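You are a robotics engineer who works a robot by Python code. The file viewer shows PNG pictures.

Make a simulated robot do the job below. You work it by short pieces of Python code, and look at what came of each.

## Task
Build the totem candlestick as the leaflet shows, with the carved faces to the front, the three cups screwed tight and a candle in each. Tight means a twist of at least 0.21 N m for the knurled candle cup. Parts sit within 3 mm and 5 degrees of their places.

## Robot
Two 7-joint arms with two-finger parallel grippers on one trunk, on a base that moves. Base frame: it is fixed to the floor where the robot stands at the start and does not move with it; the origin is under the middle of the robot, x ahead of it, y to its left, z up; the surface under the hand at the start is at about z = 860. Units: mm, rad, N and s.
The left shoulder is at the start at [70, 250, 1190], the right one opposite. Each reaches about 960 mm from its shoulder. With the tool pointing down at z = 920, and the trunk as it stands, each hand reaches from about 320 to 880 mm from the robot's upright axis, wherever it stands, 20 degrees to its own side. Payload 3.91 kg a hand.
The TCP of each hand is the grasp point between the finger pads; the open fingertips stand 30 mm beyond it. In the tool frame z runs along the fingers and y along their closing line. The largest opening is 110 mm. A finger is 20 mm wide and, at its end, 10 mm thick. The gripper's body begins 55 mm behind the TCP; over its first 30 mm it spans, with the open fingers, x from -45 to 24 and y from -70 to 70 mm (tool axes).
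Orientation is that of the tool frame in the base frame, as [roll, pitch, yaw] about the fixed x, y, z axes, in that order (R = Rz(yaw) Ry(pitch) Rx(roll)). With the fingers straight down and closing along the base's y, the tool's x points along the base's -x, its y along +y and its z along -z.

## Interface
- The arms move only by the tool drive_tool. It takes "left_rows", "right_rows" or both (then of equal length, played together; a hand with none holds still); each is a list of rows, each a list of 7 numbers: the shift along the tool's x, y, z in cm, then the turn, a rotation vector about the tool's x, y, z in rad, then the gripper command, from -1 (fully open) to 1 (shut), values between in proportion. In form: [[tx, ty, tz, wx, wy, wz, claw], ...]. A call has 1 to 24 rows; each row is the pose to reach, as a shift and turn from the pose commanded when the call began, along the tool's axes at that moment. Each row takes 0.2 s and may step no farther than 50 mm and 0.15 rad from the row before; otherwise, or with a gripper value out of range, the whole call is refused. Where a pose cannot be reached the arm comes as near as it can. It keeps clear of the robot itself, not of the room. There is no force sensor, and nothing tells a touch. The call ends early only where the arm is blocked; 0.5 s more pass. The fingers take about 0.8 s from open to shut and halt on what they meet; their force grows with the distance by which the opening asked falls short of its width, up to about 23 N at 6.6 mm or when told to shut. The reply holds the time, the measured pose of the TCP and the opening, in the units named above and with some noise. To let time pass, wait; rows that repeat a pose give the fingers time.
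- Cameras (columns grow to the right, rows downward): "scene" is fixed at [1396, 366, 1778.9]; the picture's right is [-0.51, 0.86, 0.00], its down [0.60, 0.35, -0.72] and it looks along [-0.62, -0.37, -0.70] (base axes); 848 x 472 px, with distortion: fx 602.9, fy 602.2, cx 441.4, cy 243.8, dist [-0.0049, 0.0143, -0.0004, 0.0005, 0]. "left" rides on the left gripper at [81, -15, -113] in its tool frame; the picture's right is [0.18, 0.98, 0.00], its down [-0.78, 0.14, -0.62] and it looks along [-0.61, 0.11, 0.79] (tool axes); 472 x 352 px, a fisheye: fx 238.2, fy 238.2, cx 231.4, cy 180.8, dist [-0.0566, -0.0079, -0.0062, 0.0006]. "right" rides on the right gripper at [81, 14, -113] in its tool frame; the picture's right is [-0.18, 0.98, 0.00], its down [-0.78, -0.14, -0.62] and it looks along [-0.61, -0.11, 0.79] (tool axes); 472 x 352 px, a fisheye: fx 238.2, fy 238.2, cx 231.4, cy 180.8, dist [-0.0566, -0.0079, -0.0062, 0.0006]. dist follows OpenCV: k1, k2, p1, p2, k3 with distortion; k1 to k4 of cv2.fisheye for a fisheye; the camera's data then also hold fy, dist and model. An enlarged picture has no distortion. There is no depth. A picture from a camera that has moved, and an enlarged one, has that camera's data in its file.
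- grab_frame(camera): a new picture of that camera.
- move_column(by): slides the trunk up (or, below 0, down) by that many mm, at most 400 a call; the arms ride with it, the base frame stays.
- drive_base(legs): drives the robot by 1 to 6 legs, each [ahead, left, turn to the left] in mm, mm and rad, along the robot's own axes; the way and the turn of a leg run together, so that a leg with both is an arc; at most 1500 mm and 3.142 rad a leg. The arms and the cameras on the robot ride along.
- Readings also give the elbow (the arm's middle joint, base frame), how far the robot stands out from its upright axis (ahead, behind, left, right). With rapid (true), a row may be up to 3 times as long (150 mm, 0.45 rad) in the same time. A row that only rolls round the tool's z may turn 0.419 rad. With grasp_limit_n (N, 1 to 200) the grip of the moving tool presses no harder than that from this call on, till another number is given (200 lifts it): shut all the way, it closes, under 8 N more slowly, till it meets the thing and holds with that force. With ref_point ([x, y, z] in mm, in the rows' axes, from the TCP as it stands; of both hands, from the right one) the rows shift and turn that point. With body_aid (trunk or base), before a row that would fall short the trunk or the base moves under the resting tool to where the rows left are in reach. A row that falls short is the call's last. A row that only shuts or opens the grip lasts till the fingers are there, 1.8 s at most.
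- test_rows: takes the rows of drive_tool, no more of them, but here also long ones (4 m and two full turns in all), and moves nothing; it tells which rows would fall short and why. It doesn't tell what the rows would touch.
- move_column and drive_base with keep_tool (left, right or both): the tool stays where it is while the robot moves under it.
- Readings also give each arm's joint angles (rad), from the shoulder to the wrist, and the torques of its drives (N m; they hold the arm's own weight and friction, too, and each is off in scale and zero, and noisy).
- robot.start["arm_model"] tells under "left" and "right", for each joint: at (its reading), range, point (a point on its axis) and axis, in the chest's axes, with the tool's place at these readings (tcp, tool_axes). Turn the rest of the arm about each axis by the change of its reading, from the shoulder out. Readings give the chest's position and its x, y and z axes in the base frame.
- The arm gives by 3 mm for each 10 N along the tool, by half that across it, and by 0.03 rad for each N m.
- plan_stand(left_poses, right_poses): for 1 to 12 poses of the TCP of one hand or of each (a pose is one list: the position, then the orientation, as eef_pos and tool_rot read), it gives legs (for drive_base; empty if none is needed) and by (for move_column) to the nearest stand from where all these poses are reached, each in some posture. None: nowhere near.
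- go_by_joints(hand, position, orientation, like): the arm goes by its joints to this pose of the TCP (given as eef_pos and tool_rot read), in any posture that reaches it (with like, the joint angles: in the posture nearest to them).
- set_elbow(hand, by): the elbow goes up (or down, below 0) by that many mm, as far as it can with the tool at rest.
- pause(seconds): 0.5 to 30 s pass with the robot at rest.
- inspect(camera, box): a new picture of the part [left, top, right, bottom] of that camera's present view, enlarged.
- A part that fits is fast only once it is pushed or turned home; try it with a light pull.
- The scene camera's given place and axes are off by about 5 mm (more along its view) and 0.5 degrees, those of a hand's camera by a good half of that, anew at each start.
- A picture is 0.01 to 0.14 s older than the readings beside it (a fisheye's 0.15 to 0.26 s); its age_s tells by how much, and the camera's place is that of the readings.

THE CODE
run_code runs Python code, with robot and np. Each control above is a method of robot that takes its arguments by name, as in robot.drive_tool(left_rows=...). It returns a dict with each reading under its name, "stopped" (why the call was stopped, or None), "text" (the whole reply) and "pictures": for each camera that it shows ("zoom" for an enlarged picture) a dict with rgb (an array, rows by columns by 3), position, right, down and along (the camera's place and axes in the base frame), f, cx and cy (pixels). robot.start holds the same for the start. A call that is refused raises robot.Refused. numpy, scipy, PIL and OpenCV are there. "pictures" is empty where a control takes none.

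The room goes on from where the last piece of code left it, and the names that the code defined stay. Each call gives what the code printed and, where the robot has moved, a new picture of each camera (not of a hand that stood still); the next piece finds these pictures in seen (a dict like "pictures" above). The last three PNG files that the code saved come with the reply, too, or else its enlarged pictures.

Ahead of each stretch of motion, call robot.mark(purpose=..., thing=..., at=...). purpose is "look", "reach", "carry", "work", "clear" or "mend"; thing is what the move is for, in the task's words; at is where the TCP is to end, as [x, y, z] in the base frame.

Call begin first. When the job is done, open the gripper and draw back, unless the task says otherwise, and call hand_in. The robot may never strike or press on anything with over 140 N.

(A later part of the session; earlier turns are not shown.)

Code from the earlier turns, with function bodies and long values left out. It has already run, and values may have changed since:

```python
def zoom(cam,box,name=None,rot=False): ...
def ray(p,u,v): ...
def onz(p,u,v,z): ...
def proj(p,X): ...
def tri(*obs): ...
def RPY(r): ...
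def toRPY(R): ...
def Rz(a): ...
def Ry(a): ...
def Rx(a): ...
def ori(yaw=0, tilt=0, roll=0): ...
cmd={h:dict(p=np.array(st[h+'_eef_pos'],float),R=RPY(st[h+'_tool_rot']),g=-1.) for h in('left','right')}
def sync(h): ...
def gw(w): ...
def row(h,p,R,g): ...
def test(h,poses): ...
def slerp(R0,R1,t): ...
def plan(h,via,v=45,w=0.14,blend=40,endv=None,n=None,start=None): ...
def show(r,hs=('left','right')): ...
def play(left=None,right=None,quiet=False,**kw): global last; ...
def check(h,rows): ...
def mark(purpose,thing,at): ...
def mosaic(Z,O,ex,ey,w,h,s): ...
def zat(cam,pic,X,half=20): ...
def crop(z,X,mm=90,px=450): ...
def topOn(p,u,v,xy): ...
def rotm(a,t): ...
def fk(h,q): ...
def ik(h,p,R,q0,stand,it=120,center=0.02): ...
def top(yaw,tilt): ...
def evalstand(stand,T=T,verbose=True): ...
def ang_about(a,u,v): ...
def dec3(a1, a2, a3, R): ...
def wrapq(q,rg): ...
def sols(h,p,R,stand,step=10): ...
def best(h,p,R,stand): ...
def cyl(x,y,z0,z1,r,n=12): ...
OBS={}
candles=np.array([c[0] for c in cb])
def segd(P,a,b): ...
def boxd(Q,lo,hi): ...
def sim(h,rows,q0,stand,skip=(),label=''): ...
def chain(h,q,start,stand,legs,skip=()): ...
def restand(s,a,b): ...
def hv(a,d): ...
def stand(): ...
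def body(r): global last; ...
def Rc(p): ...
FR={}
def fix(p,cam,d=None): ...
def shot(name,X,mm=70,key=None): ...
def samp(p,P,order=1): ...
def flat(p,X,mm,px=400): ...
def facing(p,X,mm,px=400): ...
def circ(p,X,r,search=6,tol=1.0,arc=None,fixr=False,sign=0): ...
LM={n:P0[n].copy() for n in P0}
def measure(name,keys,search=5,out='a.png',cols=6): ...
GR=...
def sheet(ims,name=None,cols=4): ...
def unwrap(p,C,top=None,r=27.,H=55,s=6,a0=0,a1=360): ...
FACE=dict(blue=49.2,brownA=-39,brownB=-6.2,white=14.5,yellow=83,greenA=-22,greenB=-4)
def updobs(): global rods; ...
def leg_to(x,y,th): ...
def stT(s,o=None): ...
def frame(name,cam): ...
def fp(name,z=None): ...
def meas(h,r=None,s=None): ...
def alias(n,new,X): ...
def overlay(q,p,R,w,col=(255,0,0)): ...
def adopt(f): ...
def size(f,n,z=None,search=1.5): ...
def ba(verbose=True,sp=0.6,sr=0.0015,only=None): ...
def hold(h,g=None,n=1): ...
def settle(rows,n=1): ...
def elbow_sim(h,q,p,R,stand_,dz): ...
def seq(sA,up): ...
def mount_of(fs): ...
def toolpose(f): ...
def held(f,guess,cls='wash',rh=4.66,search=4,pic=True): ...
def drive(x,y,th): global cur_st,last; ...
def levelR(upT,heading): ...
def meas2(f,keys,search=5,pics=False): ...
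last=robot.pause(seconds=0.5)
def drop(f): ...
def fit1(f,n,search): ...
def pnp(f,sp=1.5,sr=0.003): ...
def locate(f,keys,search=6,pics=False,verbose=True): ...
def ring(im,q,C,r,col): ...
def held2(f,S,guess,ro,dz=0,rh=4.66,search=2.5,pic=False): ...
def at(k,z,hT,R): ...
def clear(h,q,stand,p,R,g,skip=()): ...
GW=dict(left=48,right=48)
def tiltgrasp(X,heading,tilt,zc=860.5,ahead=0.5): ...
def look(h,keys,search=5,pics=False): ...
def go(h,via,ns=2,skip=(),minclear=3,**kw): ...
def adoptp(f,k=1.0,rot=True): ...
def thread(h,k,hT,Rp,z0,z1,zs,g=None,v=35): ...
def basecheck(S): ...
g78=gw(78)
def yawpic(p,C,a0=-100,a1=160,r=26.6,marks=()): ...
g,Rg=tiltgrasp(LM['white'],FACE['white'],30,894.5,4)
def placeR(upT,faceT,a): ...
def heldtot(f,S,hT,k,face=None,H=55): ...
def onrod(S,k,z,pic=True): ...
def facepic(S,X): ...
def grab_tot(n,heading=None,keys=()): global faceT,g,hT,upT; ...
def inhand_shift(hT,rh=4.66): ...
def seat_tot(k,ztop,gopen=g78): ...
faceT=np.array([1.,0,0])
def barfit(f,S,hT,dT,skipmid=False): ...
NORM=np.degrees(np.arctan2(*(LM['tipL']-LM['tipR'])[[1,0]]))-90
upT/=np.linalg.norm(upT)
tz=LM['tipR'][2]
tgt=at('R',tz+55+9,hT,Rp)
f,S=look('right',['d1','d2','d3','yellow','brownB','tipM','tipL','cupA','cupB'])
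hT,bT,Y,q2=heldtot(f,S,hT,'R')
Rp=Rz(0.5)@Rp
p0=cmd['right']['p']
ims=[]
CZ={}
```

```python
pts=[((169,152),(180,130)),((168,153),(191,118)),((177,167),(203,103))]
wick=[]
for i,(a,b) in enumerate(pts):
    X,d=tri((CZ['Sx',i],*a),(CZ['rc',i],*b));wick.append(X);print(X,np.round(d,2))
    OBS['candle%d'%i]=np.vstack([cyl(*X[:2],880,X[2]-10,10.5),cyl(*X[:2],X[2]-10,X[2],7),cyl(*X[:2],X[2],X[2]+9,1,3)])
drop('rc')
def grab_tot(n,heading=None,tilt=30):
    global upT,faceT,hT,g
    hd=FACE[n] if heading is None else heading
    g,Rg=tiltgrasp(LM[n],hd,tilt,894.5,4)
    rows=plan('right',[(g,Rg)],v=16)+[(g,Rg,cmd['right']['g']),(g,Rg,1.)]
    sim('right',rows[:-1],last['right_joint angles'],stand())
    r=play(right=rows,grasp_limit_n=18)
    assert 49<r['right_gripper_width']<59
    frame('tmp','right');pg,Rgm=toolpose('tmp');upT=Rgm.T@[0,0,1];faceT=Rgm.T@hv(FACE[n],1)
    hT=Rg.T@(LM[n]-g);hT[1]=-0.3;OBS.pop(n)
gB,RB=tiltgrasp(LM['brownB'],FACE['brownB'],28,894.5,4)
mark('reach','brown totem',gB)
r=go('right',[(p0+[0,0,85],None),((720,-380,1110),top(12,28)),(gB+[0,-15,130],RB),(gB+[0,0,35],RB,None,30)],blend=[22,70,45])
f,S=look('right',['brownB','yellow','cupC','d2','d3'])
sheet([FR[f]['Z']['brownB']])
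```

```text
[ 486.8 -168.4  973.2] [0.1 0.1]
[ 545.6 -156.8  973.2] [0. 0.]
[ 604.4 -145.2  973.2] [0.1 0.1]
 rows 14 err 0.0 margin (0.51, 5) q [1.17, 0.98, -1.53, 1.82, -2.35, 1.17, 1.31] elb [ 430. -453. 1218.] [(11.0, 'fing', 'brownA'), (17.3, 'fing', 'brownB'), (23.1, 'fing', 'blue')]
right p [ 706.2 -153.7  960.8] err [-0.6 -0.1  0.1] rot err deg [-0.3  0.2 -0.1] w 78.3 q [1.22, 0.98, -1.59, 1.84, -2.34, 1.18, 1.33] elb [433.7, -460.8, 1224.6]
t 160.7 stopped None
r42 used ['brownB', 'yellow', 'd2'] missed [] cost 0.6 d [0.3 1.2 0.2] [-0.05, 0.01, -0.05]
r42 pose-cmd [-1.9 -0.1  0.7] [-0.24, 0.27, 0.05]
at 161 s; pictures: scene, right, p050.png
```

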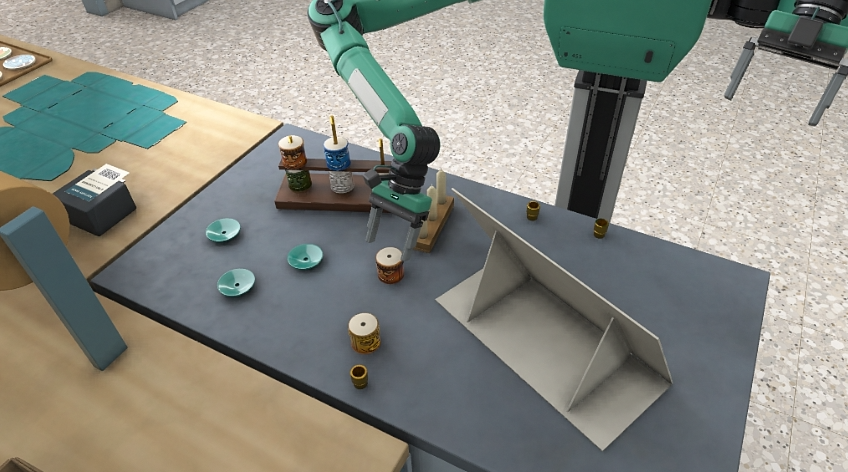

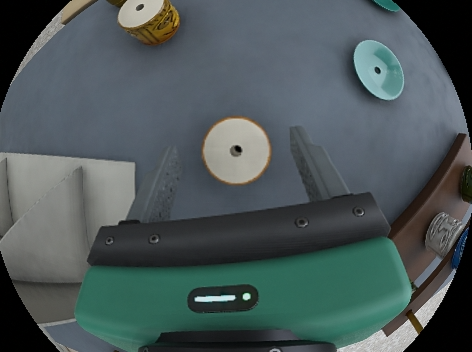

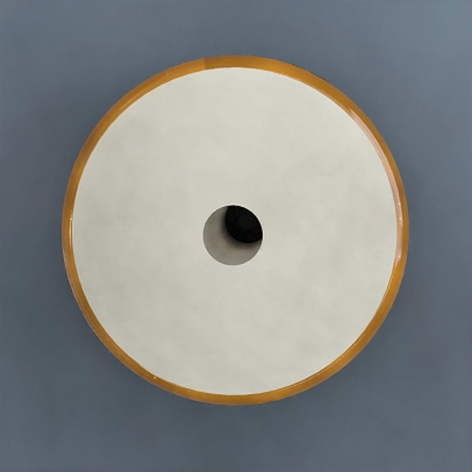

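```python
adoptp(f,0.8);drop(f)
grab_tot('brownB',tilt=28)
Rp=placeR(upT,faceT,NORM);tz=LM['tipL'][2];tgt=at('L',tz+55+9,hT,Rp)
mark('carry','brown totem',at('L',1015,hT,Rp))
r=go('right',[(g+[0,-5,170],None,None,42),(tgt+[50,35,36],Rp),(tgt+[0,0,30],Rp),(tgt,Rp,None,18)],blend=[70,28,14])
f,S=look('right',['d1','d2','d3','yellow','tipM','tipR','cupA','cupB'])
hT,bT,Y,q2=heldtot(f,S,hT,'L')
```

```text
rows 5 err 0.0 margin (0.48, 5) q [1.16, 0.96, -1.61, 1.77, -2.38, 1.11, 1.35] elb [ 435. -446. 1212.] [(9.0, 'fing', 'brownB'), (17.3, 'body', 'candle2'), (59.5, 'fore', 'rodM')]
right p [ 707.1 -153.6  924.5] err [ 0.3  0.  -1.2] rot err deg [-0.  -0.2 -0.1] w 54.2 q [1.16, 0.96, -1.59, 1.79, -2.4, 1.12, 1.36] elb [435.4, -452.8, 1208.8]
t 163.1 stopped None
 rows 12 err 0.0 margin (0.14, 4) q [1.37, 1.83, -1.54, 2.37, -1.81, 0.95, 0.35] elb [ 151. -584. 1327.] [(26.8, 'body', 'candle2'), (48.8, 'fing', 'rodL'), (55.6, 'fing', 'rodM')]
right p [ 511.7 -308.8 1100.3] err [ 1.1 -2.5 -2.8] rot err deg [ 0.1 -0.5  0.1] w 54.2 q [1.4, 1.83, -1.59, 2.38, -1.85, 0.94, 0.35] elb [149.8, -589.8, 1332.2]
t 166.7 stopped None
r43 used ['d1', 'd2', 'tipM', 'tipR', 'cupA', 'cupB'] missed [] cost 0.7 d [ 0.1  1.1 -0.6] [0.01, 0.09, -0.05]
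r43 pose-cmd [-0.1 -2.6 -2.7] [0.05, -0.38, 0.15]
top [2.33, -0.37, 13.88] miss 0.03 r 4.67 (1.00) 4.63 (1.00) off [-0.6 -2.8 60.6]
bottom hole vs top [0.5 0.1] (0.89) off [-0.2 -2.7  5.6]
at 167 s; pictures: scene, right, p051.png
```

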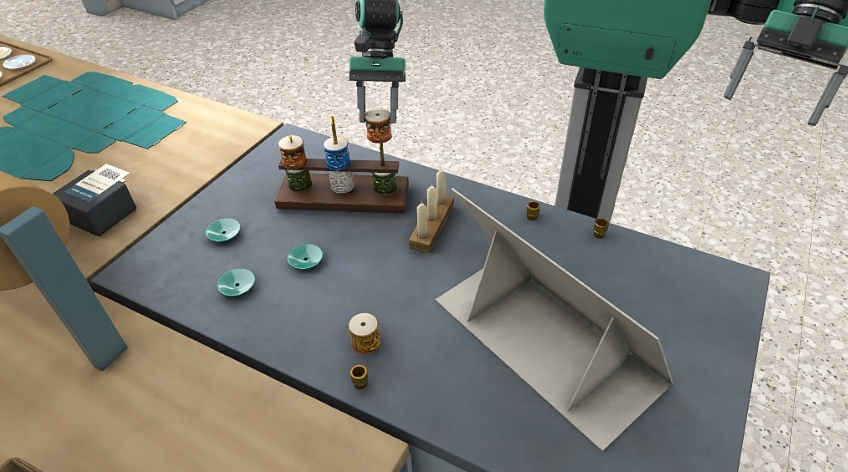

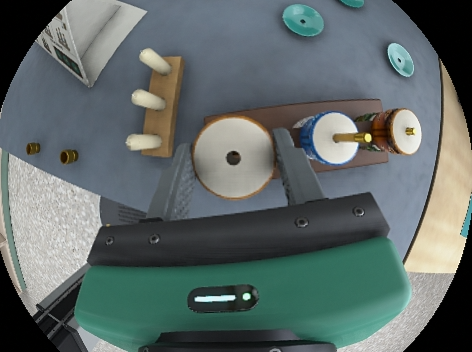

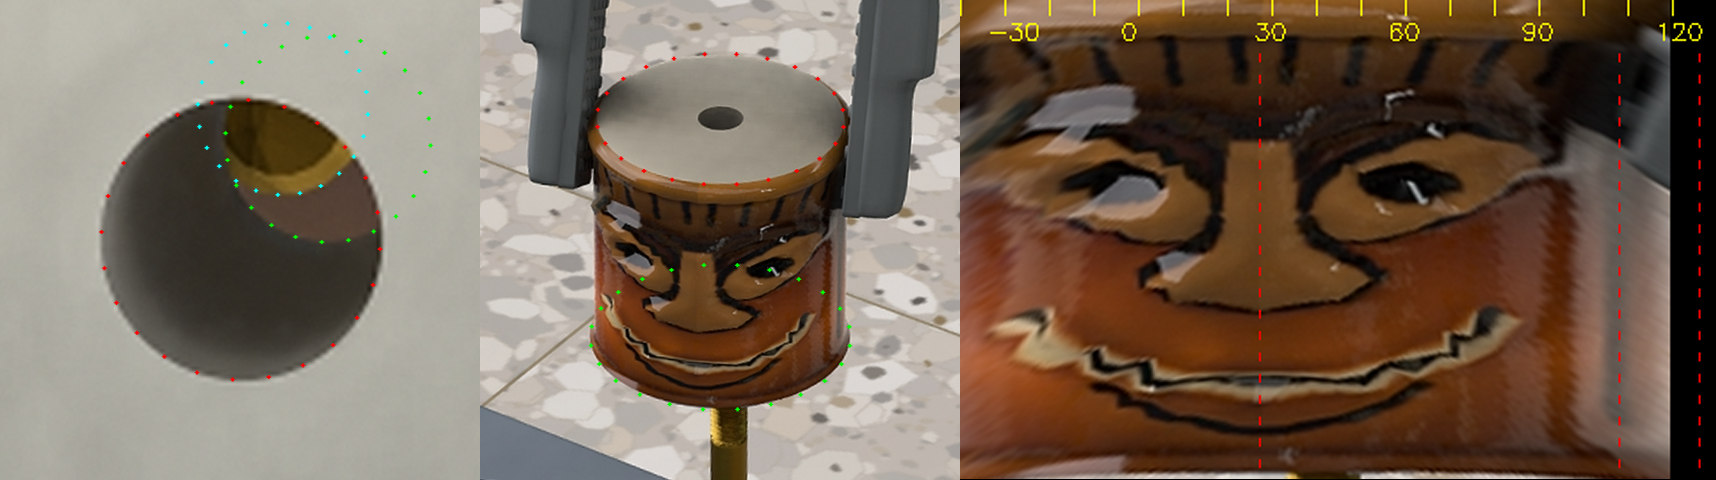

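```python
adoptp(f,0.75);mT=bT+upT*55
def seat_tot(k,ztop,gopen=g78,first=False):
    tz=LM['tip'+k][2];p0=cmd['right']['p'];z0=(p0+Rp@mT)[2]
    zs=([z0-tz-1.2] if first else [])+[z for z in(61,58.5,56,53,49,44,44) if tz+z<z0-1.5]
    r=play(right=[(at(k,tz+z,mT,Rp),Rp,1.) for z in zs])
    d,rr,e=inhand_shift(hT,25.47)
    assert d<1.2 and abs(rr-25.47)<0.3 and e[2]<3.5
    cmd['right']['p']=cmd['right']['p']+0.3*e*[1,1,0]
    rows=plan('right',[(at(k,min(ztop+10,tz+43),mT,Rp),Rp,None,35),(at(k,ztop+0.3,mT,Rp),Rp,None,8)],blend=4);sim('right',rows,last['right_joint angles'],stand())
    r=play(right=rows+[(rows[-1][0],Rp,1.),(rows[-1][0],Rp,gopen)])
    frame('Sx','scene');basecheck('Sx');onrod('Sx',k,ztop)
seat_tot('L',1014.7,first=True)
```

```text
right p [ 514.9 -305.5 1082.9] err [ 3.7  0.6 -1. ] rot err deg [-0.1  0.1  0.1] w 54.2 q [1.38, 1.81, -1.62, 2.37, -1.89, 0.91, 0.38] elb [158.4, -587.9, 1329.4]
t 168.2 stopped None
in hand: shift [ 0. -0.] r 25.60 (0.95) pose-cmd [0.9 0.3 1.1]
 rows 4 err 0.0 margin (0.17, 4) q [1.31, 1.75, -1.75, 2.31, -2.07, 0.76, 0.46] elb [ 179. -583. 1327.] [(22.6, 'fing', 'rodL'), (29.3, 'fing', 'blue'), (35.1, 'fing', 'bar')]
right p [ 512.8 -305.8 1026.7] err [1.6 0.3 0.6] rot err deg [0.1 0.  0. ] w 78.3 q [1.29, 1.75, -1.73, 2.33, -2.08, 0.76, 0.48] elb [180.4, -589.4, 1324.9]
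t 169.7 stopped None
tips [('R', False, [-0.02, -0.02]), ('M', True, [0.04, 0.06]), ('L', True, [-0.04, 0.04])]
top ring off [0.6 0.4] (0.79) -> height 1014.2 side -0.1
at 170 s; pictures: scene, right, p052.png
```

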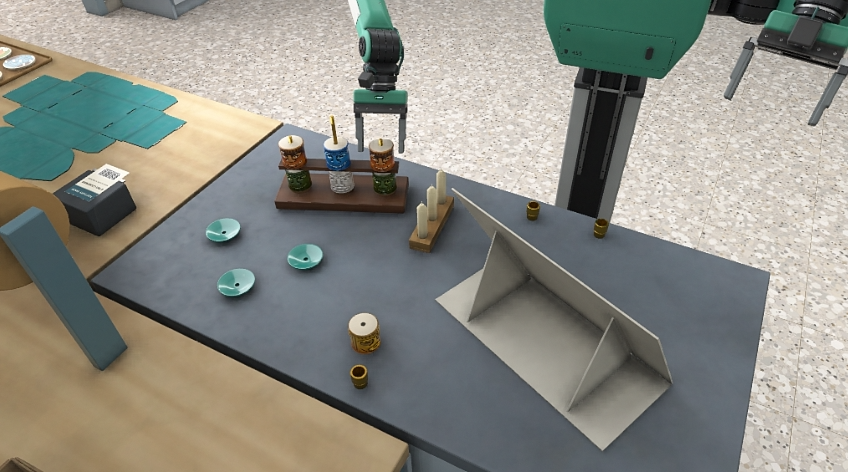

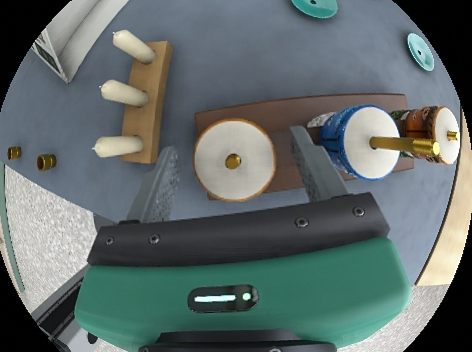

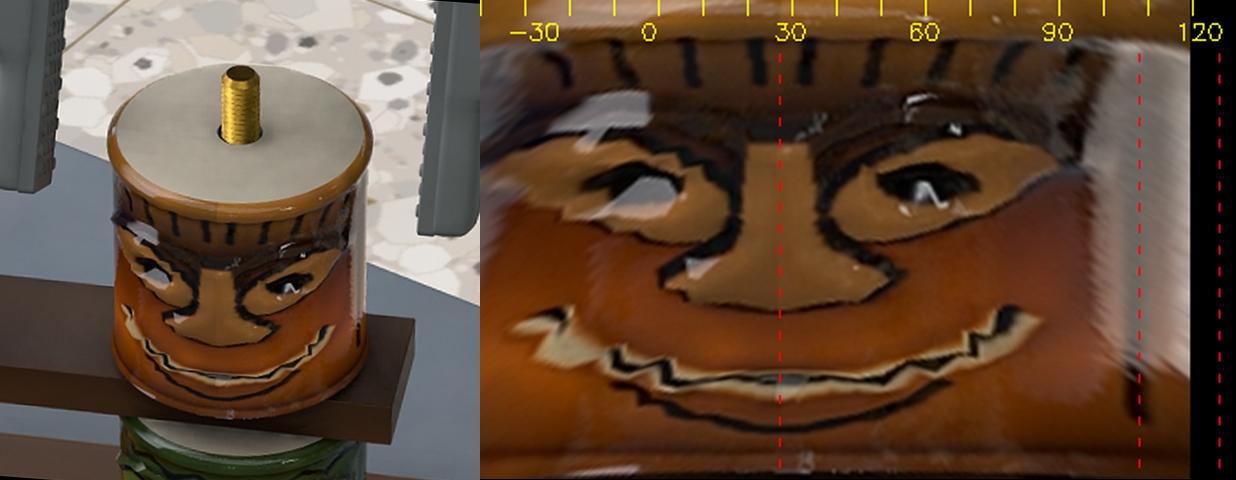

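```python
OBS['brownB']=cyl(*LM['tipL'][:2],960,1015,29,24);p0=cmd['right']['p']
gY,RY=tiltgrasp(LM['yellow'],62,30,894.5,4);pM_,RM_=tiltgrasp(LM['tipM'],62-FACE['yellow']+NORM,30,1049.5,4)
via=[(p0+[0,0,85],None),((700,-220,1090),top(48,30)),(gY+[-10,-5,110],RY),(gY+[0,0,35],RY,None,30)]
chain('right',last['right_joint angles'],cmd['right'],stand(),[('yellow',via),('down',[(gY,None)]),('toM',[(gY+[-10,-5,130],None,1),(pM_+[90,70,110],RM_),(pM_+[0,0,105],RM_),(pM_+[0,0,75],RM_)]),('down',[(pM_,None)])])
mark('reach','yellow totem',gY)
r=go('right',via,blend=[22,70,40])
f,S=look('right',['yellow','cupC','d2','d3'])
sheet([FR[f]['Z']['yellow']])
```

```text
yellow rows 15 err 0.0 margin (0.16, 4) q [1.25, 0.64, -1.48, 0.9, -1.34, 0.93, -0.77] elb [ 504. -337. 1214.] [(9.8, 'fing', 'brownB'), (17.5, 'fing', 'yellow'), (21.5, 'fing', 'blue')]
down rows 1 err 0.0 margin (0.79, 4) q [1.2, 0.6, -1.47, 0.83, -1.33, 0.9, -0.83] elb [ 504. -324. 1196.] [(9.6, 'fing', 'yellow'), (46.0, 'fing', 'cupC'), (72.3, 'fore', 'rodM')]
toM rows 15 err 0.0 margin (0.3, 4) q [1.6, 1.86, -1.59, 2.21, -1.8, 1.12, 0.48] elb [ 136. -584. 1313.] [(3.1, 'fing', 'yellow'), (47.0, 'fing', 'rodM'), (55.3, 'fing', 'cupC')]
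down rows 3 err 0.0 margin (0.3, 4) q [1.52, 1.84, -1.75, 2.19, -1.96, 0.92, 0.56] elb [ 144. -584. 1317.] [(23.3, 'fing', 'rodM'), (34.5, 'fing', 'blue'), (49.5, 'fing', 'brownB')]
 rows 15 err 0.0 margin (0.15, 4) q [1.25, 0.64, -1.48, 0.9, -1.34, 0.93, -0.77] elb [ 504. -337. 1214.] [(9.8, 'fing', 'brownB'), (17.5, 'fing', 'yellow'), (21.5, 'fing', 'blue')]
right p [ 880.2 -105.9  961.1] err [2.1 1.9 0.6] rot err deg [0.2 0.  0.1] w 78.3 q [1.24, 0.65, -1.44, 0.94, -1.38, 0.94, -0.74] elb [507.1, -346.8, 1209.9]
t 173.4 stopped None
r44 used ['yellow', 'cupC'] missed ['d2', 'd3'] cost 0.7 d [ 0.3  1.  -0.3] [-0.05, 0.01, -0.12]
r44 pose-cmd [1.2 1.  0.7] [0.22, 0.13, 0.16]
at 173 s; pictures: scene, right, p053.png
```

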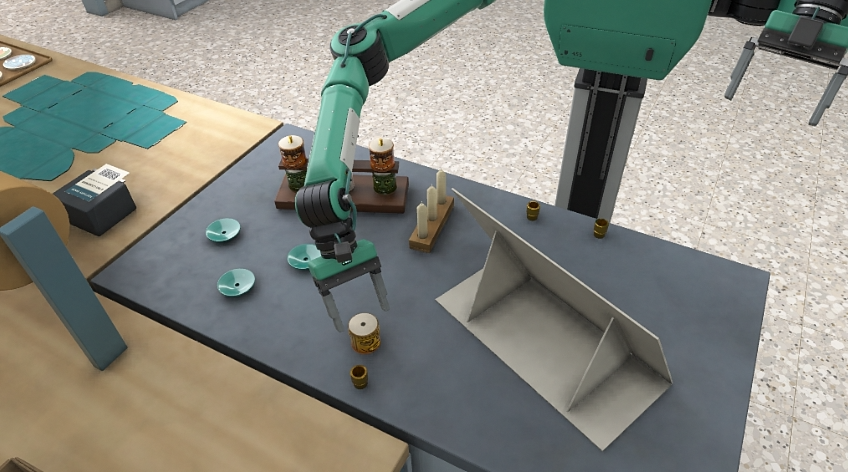

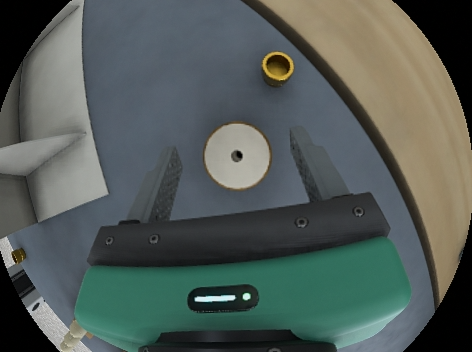

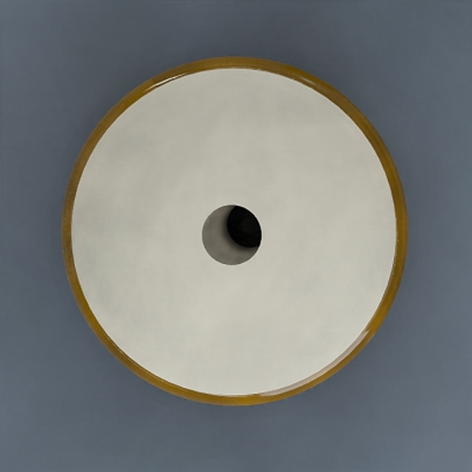

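```python
adoptp(f,0.7);drop(f)
grab_tot('yellow',heading=62)
Rp=placeR(upT,faceT,NORM);tz=LM['tipM'][2];tgt=at('M',tz+55+9,hT,Rp)
mark('carry','yellow totem',at('M',1070,hT,Rp))
r=go('right',[(g+[-15,-8,130],None,None,42),(tgt+[90,70,38],Rp),(tgt+[0,0,30],Rp),(tgt,Rp,None,18)],blend=[70,45,14])
f,S=look('right',['d1','d2','d3','tipL','tipR','cupA','cupB','cupC'])
hT,bT,Y,q2=heldtot(f,S,hT,'M')
```

```text
rows 5 err 0.0 margin (0.79, 4) q [1.19, 0.6, -1.43, 0.83, -1.36, 0.91, -0.83] elb [ 503. -324. 1191.] [(9.6, 'fing', 'yellow'), (46.0, 'fing', 'cupC'), (69.1, 'fore', 'rodM')]
right p [ 879.6 -106.6  926.2] err [1.5 1.2 0.7] rot err deg [-0.3  0.1 -0.4] w 54.3 q [1.19, 0.62, -1.44, 0.88, -1.38, 0.9, -0.78] elb [502.6, -333.8, 1190.6]
t 176.4 stopped None
 rows 16 err 0.0 margin (0.3, 4) q [1.55, 1.86, -1.53, 2.21, -1.79, 1.12, 0.49] elb [ 137. -584. 1318.] [(48.9, 'fing', 'rodM'), (56.1, 'fing', 'cupC'), (105.2, 'fore', 'rodL')]
right p [ 553.6 -391.5 1157.2] err [-0.6  0.6 -0.8] rot err deg [-0.1  0.1 -0.2] w 54.3 q [1.5, 1.86, -1.46, 2.23, -1.77, 1.13, 0.5] elb [137.6, -588.9, 1314.4]
t 180.9 stopped None
r45 used ['d1', 'd2', 'tipR', 'cupA', 'cupB'] missed ['tipL'] cost 0.8 d [-0.3  0.9 -1.3] [0.01, -0.08, -0.01]
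r45 pose-cmd [-1.6  0.2 -0.9] [-0.17, 0.1, -0.17]
top [4.66, -0.32, 14.11] miss 0.00 r 4.68 (0.98) 4.68 (1.00) off [-0.9  0.2 63.3]
bottom hole vs top [-0.2 -0.1] (1.00) off [-1.1  0.1  8.3]
at 181 s; pictures: scene, right, p054.png
```

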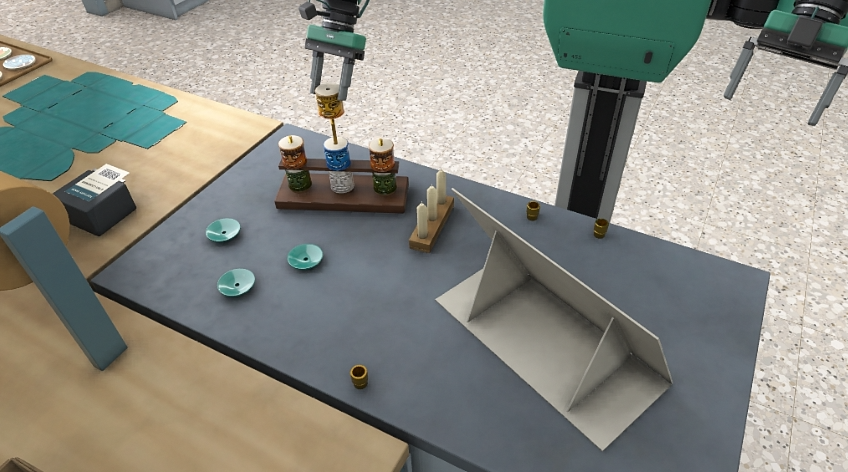

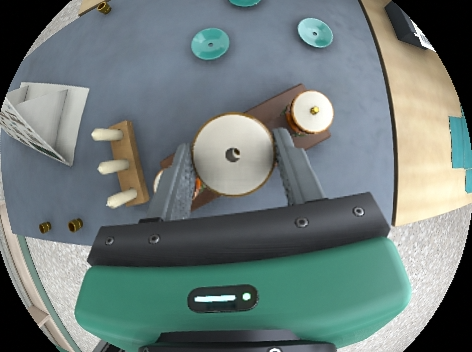

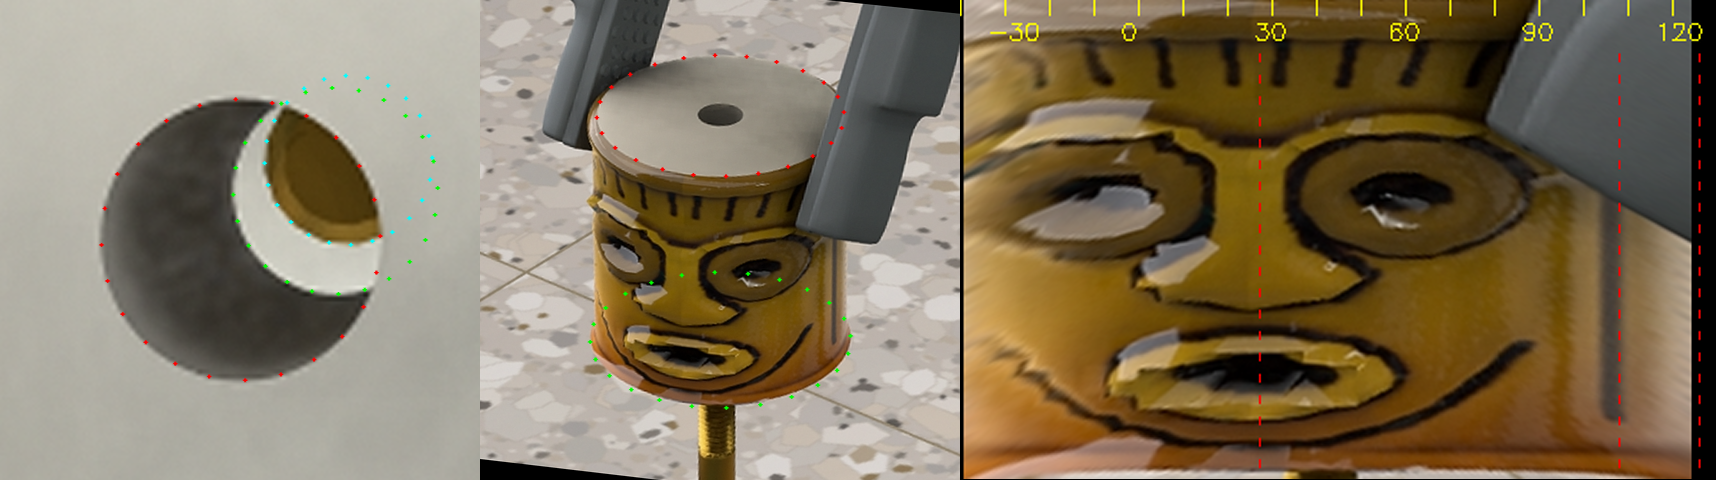

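```python
adoptp(f,0.7);mT=bT+upT*55;Rp=Rz(0.9)@Rp
seat_tot('M',1069.5)
# dish shape
for n in GR['d']:
    q=fp('Sx',shot('Sx',LM[n],110))
    for zz in(872,874,876,878):
        C,r,e,sh,im=circ(q,[*LM[n][:2],zz],37,3,tol=1.5);print(n,zz,(C-LM[n])[:2],round(r,2),round(sh,2))
X=LM['d2'];sheet([facing(fp('Sx',shot('Sx',X,110)),X,100,800)])
```

```text
right p [ 554.2 -391.9 1136.8] err [ 0.6  0.5 -1. ] rot err deg [ 0.2 -0.3 -0.1] w 54.3 q [1.48, 1.87, -1.5, 2.23, -1.8, 1.06, 0.49] elb [132.6, -585.6, 1316.2]
t 182.8 stopped None
in hand: shift [0.1 0.1] r 25.44 (0.94) pose-cmd [ 0.8  1.3 -0.4]
 rows 4 err 0.0 margin (0.31, 4) q [1.41, 1.84, -1.63, 2.19, -1.92, 0.91, 0.54] elb [ 145. -584. 1319.] [(22.9, 'fing', 'rodM'), (33.8, 'fing', 'blue'), (48.8, 'fing', 'brownB')]
right p [ 553.6 -391.7 1079.9] err [0.  0.7 0.1] rot err deg [ 0.2 -0.3 -0.1] w 78.0 q [1.39, 1.85, -1.61, 2.21, -1.93, 0.91, 0.56] elb [140.7, -589.5, 1322.2]
t 184.3 stopped None
tips [('R', False, [-0.03, -0.03]), ('M', True, [0.02, 0.06]), ('L', False, [0.01, 0.02])]
top ring off [-0.1  1. ] (0.82) -> height 1069.1 side 0.8
d1 872 [-1.6 -2.6] 36.92 0.99
d1 874 [-0.3 -0.6] 36.84 0.99
d1 876 [1.  1.5] 36.76 0.99
d1 878 [2.3 3.5] 36.67 0.99
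d2 872 [-1.8 -2. ] 36.93 0.97
d2 874 [-0.4 -0.4] 36.85 0.97
d2 876 [1.  1.1] 36.77 0.97
d2 878 [2.4 2.7] 36.69 0.97
d3 872 [-1.4 -2.2] 36.92 1.0
d3 874 [-0.3 -0.5] 36.84 1.0
d3 876 [0.8 1.2] 36.76 1.0
d3 878 [1.9 2.9] 36.68 1.0
at 184 s; pictures: scene, right, p055.png, p056.png
```

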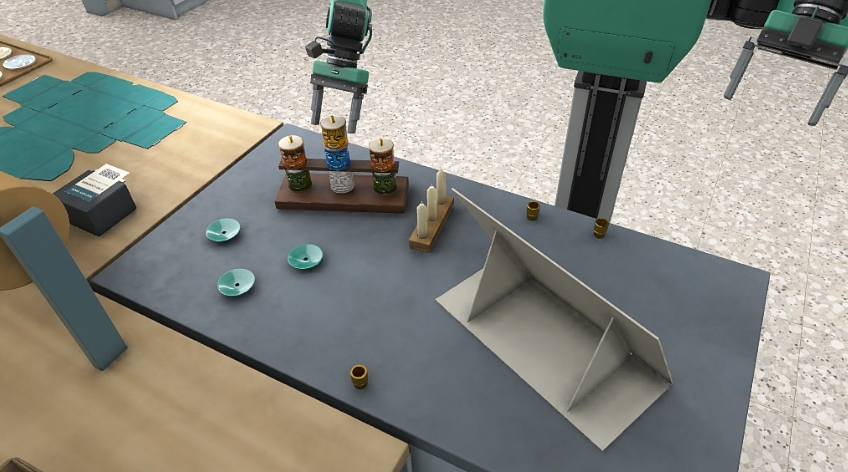

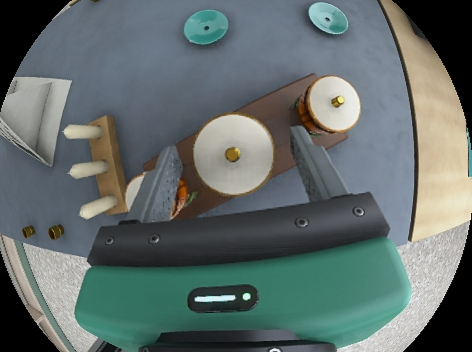

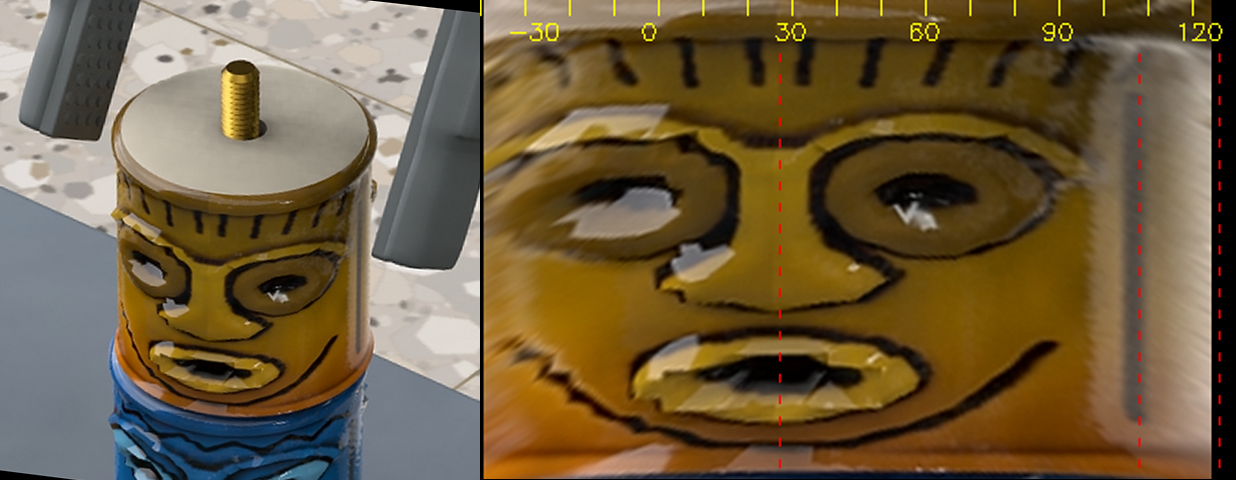

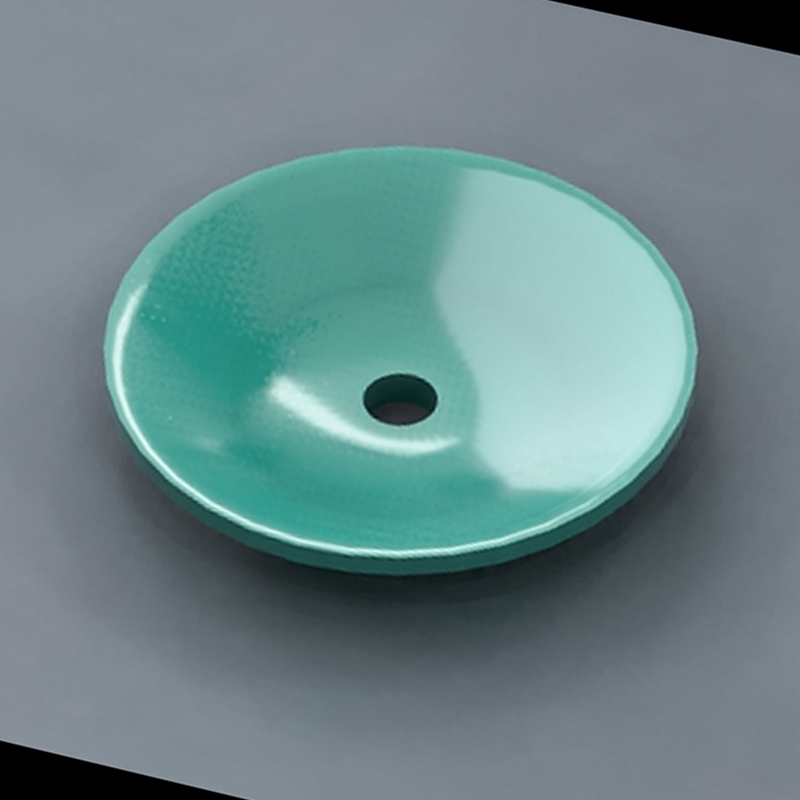

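```python
OBS['yellow']=cyl(*LM['tipM'][:2],1015,1070,29,24);GW['right']=73;g94=gw(94);g88=gw(88)
p0=cmd['right']['p']
def dpose(n,hd): return tiltgrasp(LM[n],hd,30,863.3,3)
def rpose(k,hd): return tiltgrasp(LM['tip'+k],hd,30,LM['tip'+k][2]-14.3+3,3)
g1,R1_=dpose('d1',0);g2,R2_=dpose('d2',5);g3,R3_=dpose('d3',-5);pr,Rr=rpose('R',27);pl,Rl=rpose('L',27);pm,Rm_=rpose('M',27)
via1=[(p0+[0,0,85],None),((720,-490,1120),R1_,g94),(g1+[0,0,100],R1_),(g1+[0,0,28],R1_,None,30)]
chain('right',last['right_joint angles'],cmd['right'],stand(),[('d1',via1),('down',[(g1,None)]),('toR',[(g1+[-10,0,170],None,1),(pr+[40,-15,55],Rr),(pr+[0,0,50],Rr),(pr+[0,0,22],Rr)]),('down',[(pr,None)]),('open',[(pr,None,g88)]),
 ('d2',[(pr+[0,0,60],None),((740,-440,1100),R2_,g94),(g2+[0,0,110],R2_),(g2+[0,0,28],R2_)]),('down',[(g2,None)]),('toL',[(g2+[-10,10,170],None,1),(pl+[50,25,55],Rl),(pl+[0,0,50],Rl),(pl+[0,0,22],Rl)]),('down',[(pl,None)]),('open',[(pl,None,g88)]),
 ('d3',[(pl+[0,0,60],None),((700,-290,1120),R3_,g94),(g3+[0,0,110],R3_),(g3+[0,0,28],R3_)]),('down',[(g3,None)]),('toM',[(g3+[-10,0,150],None,1),(pm+[70,0,55],Rm_),(pm+[0,0,50],Rm_),(pm+[0,0,22],Rm_)]),('down',[(pm,None)])],skip=('d1','d2','d3'));
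```

```text
d1 rows 13 err 0.0 margin (0.31, 4) q [1.15, 1.23, -1.61, 1.02, -1.44, 0.6, -0.03] elb [ 362. -517. 1244.] [(9.8, 'fing', 'yellow'), (34.9, 'fing', 'rodM'), (46.7, 'fore', 'brownA')]
down rows 1 err 0.0 margin (0.93, 4) q [1.1, 1.19, -1.61, 0.97, -1.39, 0.56, -0.07] elb [ 370. -509. 1230.] [(24.9, 'fore', 'brownA'), (30.4, 'fore', 'rodR'), (57.1, 'body', 'plate')]
toR rows 10 err 0.0 margin (0.7, 4) q [1.37, 1.8, -1.6, 1.81, -1.41, 0.84, -0.34] elb [ 161. -584. 1321.] [(18.5, 'fing', 'yellow'), (25.7, 'fing', 'brownA'), (34.3, 'fing', 'rodR')]
down rows 1 err 0.0 margin (0.72, 4) q [1.35, 1.79, -1.65, 1.79, -1.41, 0.78, -0.35] elb [ 167. -584. 1320.] [(8.1, 'fing', 'brownA'), (18.4, 'fing', 'yellow'), (24.7, 'fing', 'blue')]
open rows 1 err 0.0 margin (0.72, 4) q [1.35, 1.79, -1.65, 1.79, -1.41, 0.78, -0.35] elb [ 167. -584. 1320.] [(11.0, 'fing', 'yellow'), (15.3, 'fing', 'brownA'), (17.4, 'fing', 'blue')]
d2 rows 11 err 0.0 margin (0.71, 4) q [1.17, 1.19, -1.62, 1.52, -2.07, 0.71, 0.71] elb [ 376. -507. 1241.] [(-5.2, 'fore', 'rodM'), (-3.4, 'fore', 'yellow'), (27.5, 'fing', 'brownA')]
down rows 1 err 0.0 margin (0.77, 5) q [1.13, 1.16, -1.64, 1.47, -2.09, 0.66, 0.73] elb [ 381. -501. 1230.] [(-24.8, 'fore', 'rodM'), (-24.6, 'fore', 'yellow'), (24.1, 'fore', 'blue')]
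toL rows 11 err 0.0 margin (0.14, 4) q [1.33, 1.82, -1.62, 2.36, -1.93, 0.84, 0.39] elb [ 154. -584. 1325.] [(-9.9, 'fore', 'rodM'), (-8.3, 'fore', 'yellow'), (25.7, 'fing', 'brownB')]
down rows 1 err 0.0 margin (0.17, 4) q [1.3, 1.8, -1.67, 2.35, -2.0, 0.79, 0.42] elb [ 161. -584. 1324.] [(8.1, 'fing', 'brownB'), (18.4, 'fing', 'yellow'), (24.6, 'fing', 'blue')]
open rows 1 err 0.0 margin (0.17, 4) q [1.3, 1.8, -1.67, 2.35, -2.0, 0.79, 0.42] elb [ 161. -584. 1324.] [(10.9, 'fing', 'yellow'), (15.3, 'fing', 'brownB'), (17.1, 'fing', 'blue')]
d3 rows 14 err 0.0 margin (0.15, 4) q [1.18, 0.91, -1.5, 0.86, -1.77, 0.73, 0.34] elb [ 449. -430. 1209.] [(10.9, 'fing', 'yellow'), (27.6, 'fore', 'rodM'), (28.5, 'fing', 'brownB')]
down rows 1 err 0.0 margin (0.75, 4) q [1.14, 0.87, -1.5, 0.79, -1.75, 0.69, 0.31] elb [ 453. -419. 1195.] [(8.7, 'fore', 'rodM'), (10.7, 'fore', 'yellow'), (60.0, 'fore', 'brownA')]
toM rows 13 err 0.0 margin (0.39, 4) q [1.41, 1.87, -1.5, 2.12, -1.56, 0.95, -0.01] elb [ 133. -584. 1324.] [(23.3, 'fore', 'rodM'), (25.7, 'fore', 'yellow'), (73.0, 'fore', 'brownA')]
down rows 1 err 0.0 margin (0.4, 4) q [1.39, 1.86, -1.54, 2.12, -1.6, 0.89, -0.01] elb [ 136. -584. 1325.] [(8.1, 'fing', 'yellow'), (32.5, 'fing', 'rodM'), (58.0, 'fing', 'blue')]
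at 184 s; pictures: none, as the robot has not moved
```

```python
def dpose(n,hd,tl=30): return tiltgrasp(LM[n],hd,tl,863.3,3+(30-tl)*0.2)
def rpose(k,hd,tl=30): return tiltgrasp(LM['tip'+k],hd,tl,LM['tip'+k][2]-14.3+3,3+(30-tl)*0.2)
for up in(45,70):
    g2,R2_=dpose('d2',10,12);g3,R3_=dpose('d3',-25);pl,Rl=rpose('L',27,12)
    q,s=chain('right',last['right_joint angles'],cmd['right'],stand(),[('d1',via1)],skip=('d1','d2','d3'))
    q=elbow_sim('right',q,s['p'],s['R'],stand(),up);print(up,np.round(q,2).tolist())
    chain('right',q,s,stand(),[('down',[(g1,None)]),('toR',[(g1+[-10,0,170],None,1),(pr+[40,-15,55],Rr),(pr+[0,0,50],Rr),(pr+[0,0,22],Rr)]),('down',[(pr,None)]),('open',[(pr,None,g88)]),
     ('d2',[(pr+[0,0,60],None),((740,-440,1100),R2_,g94),(g2+[0,0,110],R2_),(g2+[0,0,28],R2_)]),('down',[(g2,None)]),('toL',[(g2+[-10,10,170],None,1),(pl+[50,25,55],Rl),(pl+[0,0,50],Rl),(pl+[0,0,22],Rl)]),('down',[(pl,None)]),('open',[(pl,None,g88)]),
     ('d3',[(pl+[0,0,60],None),((700,-290,1120),R3_,g94),(g3+[0,0,110],R3_),(g3+[0,0,28],R3_)]),('down',[(g3,None)]),('toM',[(g3+[-10,0,150],None,1),(pm+[70,0,55],Rm_),(pm+[0,0,50],Rm_),(pm+[0,0,22],Rm_)]),('down',[(pm,None)])],skip=('d1','d2','d3'));
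```

```text
d1 rows 13 err 0.0 margin (0.31, 4) q [1.15, 1.23, -1.61, 1.02, -1.44, 0.6, -0.03] elb [ 362. -517. 1244.] [(9.8, 'fing', 'yellow'), (34.9, 'fing', 'rodM'), (46.7, 'fore', 'brownA')]
45 [1.52, 1.18, -2.23, 1.02, -1.1, 0.46, -0.12]
down rows 1 err 0.0 margin (0.37, 3) q [1.43, 1.14, -2.19, 0.97, -1.02, 0.42, -0.18] elb [ 396. -497. 1271.] [(28.6, 'fore', 'brownA'), (35.5, 'fore', 'rodR'), (57.1, 'body', 'plate')]
toR rows 10 err 0.0 margin (0.25, 3) q [2.17, 1.88, -2.19, 1.81, -1.59, 1.07, -0.32] elb [ 150. -579. 1239.] [(18.5, 'fing', 'yellow'), (25.7, 'fing', 'brownA'), (34.3, 'fing', 'rodR')]
down rows 1 err 0.0 margin (0.32, 3) q [2.16, 1.87, -2.24, 1.79, -1.59, 1.01, -0.33] elb [ 151. -579. 1239.] [(8.1, 'fing', 'brownA'), (18.4, 'fing', 'yellow'), (24.7, 'fing', 'blue')]
open rows 1 err 0.0 margin (0.32, 3) q [2.16, 1.87, -2.24, 1.79, -1.59, 1.01, -0.33] elb [ 151. -579. 1239.] [(11.0, 'fing', 'yellow'), (15.3, 'fing', 'brownA'), (17.4, 'fing', 'blue')]
d2 rows 11 err 0.0 margin (0.26, 3) q [1.67, 0.98, -2.31, 1.31, -1.39, 0.76, 0.31] elb [ 446. -452. 1317.] [(10.9, 'fing', 'yellow'), (27.5, 'fing', 'brownA'), (28.8, 'fing', 'blue')]
down rows 1 err 0.0 margin (0.26, 3) q [1.6, 0.95, -2.3, 1.27, -1.37, 0.71, 0.3] elb [ 453. -444. 1303.] [(40.7, 'fore', 'yellow'), (44.8, 'fore', 'rodM'), (84.6, 'fore', 'blue')]
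toL rows 11 err 0.0 margin (0.19, 3) q [2.26, 1.69, -2.38, 2.27, -1.78, 1.33, 0.36] elb [ 214. -578. 1274.] [(18.4, 'fing', 'yellow'), (25.8, 'fing', 'brownB'), (34.6, 'fing', 'rodL')]
down rows 1 err 0.0 margin (0.14, 3) q [2.23, 1.68, -2.42, 2.26, -1.82, 1.27, 0.37] elb [ 217. -577. 1276.] [(8.3, 'fing', 'brownB'), (18.4, 'fing', 'yellow'), (24.6, 'fing', 'blue')]
open rows 1 err 0.0 margin (0.14, 3) q [2.23, 1.68, -2.42, 2.26, -1.82, 1.27, 0.37] elb [ 217. -577. 1276.] [(10.9, 'fing', 'yellow'), (15.4, 'fing', 'brownB'), (17.2, 'fing', 'blue')]
d3 rows 16 err 0.0 margin (0.19, 3) q [1.51, 0.79, -2.27, 0.86, -1.57, 0.61, 0.94] elb [ 490. -391. 1277.] [(10.9, 'fing', 'yellow'), (29.0, 'fing', 'brownB'), (30.2, 'fing', 'blue')]
down rows 1 err 0.0 margin (0.31, 3) q [1.44, 0.76, -2.25, 0.8, -1.54, 0.58, 0.92] elb [ 494. -381. 1257.] [(50.7, 'fore', 'yellow'), (52.8, 'fore', 'rodM'), (97.1, 'fore', 'blue')]
toM rows 13 err 0.0 margin (0.22, 3) q [2.33, 1.96, -2.17, 2.12, -1.72, 1.29, -0.04] elb [ 136. -571. 1205.] [(25.7, 'fing', 'yellow'), (34.3, 'fing', 'rodM'), (79.9, 'fing', 'blue')]
down rows 1 err 0.0 margin (0.35, 3) q [2.31, 1.97, -2.21, 2.12, -1.75, 1.24, -0.05] elb [ 132. -570. 1202.] [(8.1, 'fing', 'yellow'), (32.5, 'fing', 'rodM'), (58.0, 'fing', 'blue')]
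d1 rows 13 err 0.0 margin (0.31, 4) q [1.15, 1.23, -1.61, 1.02, -1.44, 0.6, -0.03] elb [ 362. -517. 1244.] [(9.8, 'fing', 'yellow'), (34.9, 'fing', 'rodM'), (46.7, 'fore', 'brownA')]
70 [1.68, 1.1, -2.56, 1.02, -0.77, 0.37, -0.28]
down rows 1 err 0.0 margin (0.08, 3) q [1.57, 1.09, -2.48, 0.97, -0.72, 0.35, -0.34] elb [ 414. -484. 1291.] [(30.1, 'fore', 'brownA'), (37.7, 'fore', 'rodR'), (57.1, 'body', 'plate')]
toR rows 10 err 0.5 margin (0.02, 3) q [2.43, 1.95, -2.34, 1.81, -1.67, 1.19, -0.33] elb [ 151. -569. 1196.] [(18.5, 'fing', 'yellow'), (25.7, 'fing', 'brownA'), (34.3, 'fing', 'rodR')]
down rows 1 err 0.0 margin (0.18, 3) q [2.43, 1.96, -2.39, 1.79, -1.68, 1.14, -0.34] elb [ 149. -568. 1193.] [(8.1, 'fing', 'brownA'), (18.4, 'fing', 'yellow'), (24.7, 'fing', 'blue')]
open rows 1 err 0.0 margin (0.18, 3) q [2.43, 1.96, -2.39, 1.79, -1.68, 1.14, -0.34] elb [ 149. -568. 1193.] [(11.0, 'fing', 'yellow'), (15.3, 'fing', 'brownA'), (17.4, 'fing', 'blue')]
d2 rows 11 err 0.0 margin (0.02, 3) q [1.76, 0.92, -2.5, 1.31, -1.25, 0.67, 0.28] elb [ 458. -436. 1340.] [(10.9, 'fing', 'yellow'), (27.5, 'fing', 'brownA'), (28.8, 'fing', 'blue')]
down rows 1 err 0.0 margin (0.08, 3) q [1.69, 0.89, -2.49, 1.27, -1.24, 0.63, 0.26] elb [ 465. -428. 1324.] [(48.2, 'fore', 'yellow'), (54.3, 'fore', 'rodM'), (89.7, 'fore', 'blue')]
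toL rows 11 err 0.1 margin (0.02, 3) q [2.46, 1.72, -2.55, 2.27, -1.79, 1.38, 0.35] elb [ 212. -576. 1258.] [(18.4, 'fing', 'yellow'), (25.8, 'fing', 'brownB'), (34.6, 'fing', 'rodL')]
down rows 1 err 0.2 margin (0.02, 3) q [2.37, 1.7, -2.55, 2.26, -1.83, 1.3, 0.36] elb [ 215. -577. 1266.] [(8.3, 'fing', 'brownB'), (18.4, 'fing', 'yellow'), (24.6, 'fing', 'blue')]
open rows 1 err 0.0 margin (0.02, 3) q [2.37, 1.7, -2.55, 2.26, -1.83, 1.3, 0.36] elb [ 215. -577. 1266.] [(10.9, 'fing', 'yellow'), (15.4, 'fing', 'brownB'), (17.2, 'fing', 'blue')]
d3 rows 16 err 0.0 margin (0.05, 3) q [1.53, 0.77, -2.34, 0.86, -1.51, 0.59, 0.94] elb [ 493. -386. 1283.] [(10.9, 'fing', 'yellow'), (29.0, 'fing', 'brownB'), (30.2, 'fing', 'blue')]
down rows 1 err 0.0 margin (0.24, 3) q [1.46, 0.74, -2.32, 0.8, -1.48, 0.56, 0.91] elb [ 497. -376. 1262.] [(54.1, 'fore', 'yellow'), (56.7, 'fore', 'rodM'), (99.9, 'fore', 'blue')]
toM rows 13 err 0.0 margin (0.12, 3) q [2.44, 1.99, -2.23, 2.12, -1.74, 1.35, -0.05] elb [ 140. -565. 1184.] [(25.7, 'fing', 'yellow'), (34.3, 'fing', 'rodM'), (79.9, 'fing', 'blue')]
down rows 1 err 0.0 margin (0.29, 3) q [2.43, 2.01, -2.28, 2.12, -1.77, 1.3, -0.06] elb [ 134. -564. 1180.] [(8.1, 'fing', 'yellow'), (32.5, 'fing', 'rodM'), (58.0, 'fing', 'blue')]
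at 184 s; pictures: none, as the robot has not moved
```

```python
mark('reach','drip dish',g1)
r=go('right',via1,ns=0,blend=[22,60,40],skip=('d1',))
last=robot.set_elbow(hand='right',by=38);show(last,['right'])
f,S=look('right',['d1','d2','d3','cupC'])
sheet([FR[f]['Z']['d1']])
```

```text
rows 13 err 0.0 margin (0.31, 4) q [1.15, 1.23, -1.61, 1.02, -1.44, 0.6, -0.03] elb [ 362. -517. 1244.] [(9.9, 'fing', 'yellow'), (34.9, 'fing', 'rodM'), (46.7, 'fore', 'brownA')]
right p [ 791.3 -541.8  922.4] err [0.1 1.2 0.1] rot err deg [-0.2 -0.1  0.1] w 94.1 q [1.13, 1.24, -1.58, 1.06, -1.49, 0.6, 0.01] elb [355.1, -523.1, 1247.5]
t 187.5 stopped None
right p [ 791.4 -542.   922.5] err [0.2 1.  0.2] rot err deg [-0.2 -0.1  0.2] w 94.1 q [1.46, 1.22, -2.09, 1.07, -1.26, 0.49, -0.04] elb [375.3, -520.1, 1280.2]
t 188.6 stopped None
r46 used ['d1', 'd2', 'd3'] missed [] cost 0.4 d [ 0.   1.3 -0. ] [-0.04, 0.01, -0.02]
r46 pose-cmd [-1.3  0.3  1.2] [-0.2, -0.08, 0.17]
at 189 s; pictures: scene, right, p057.png
```

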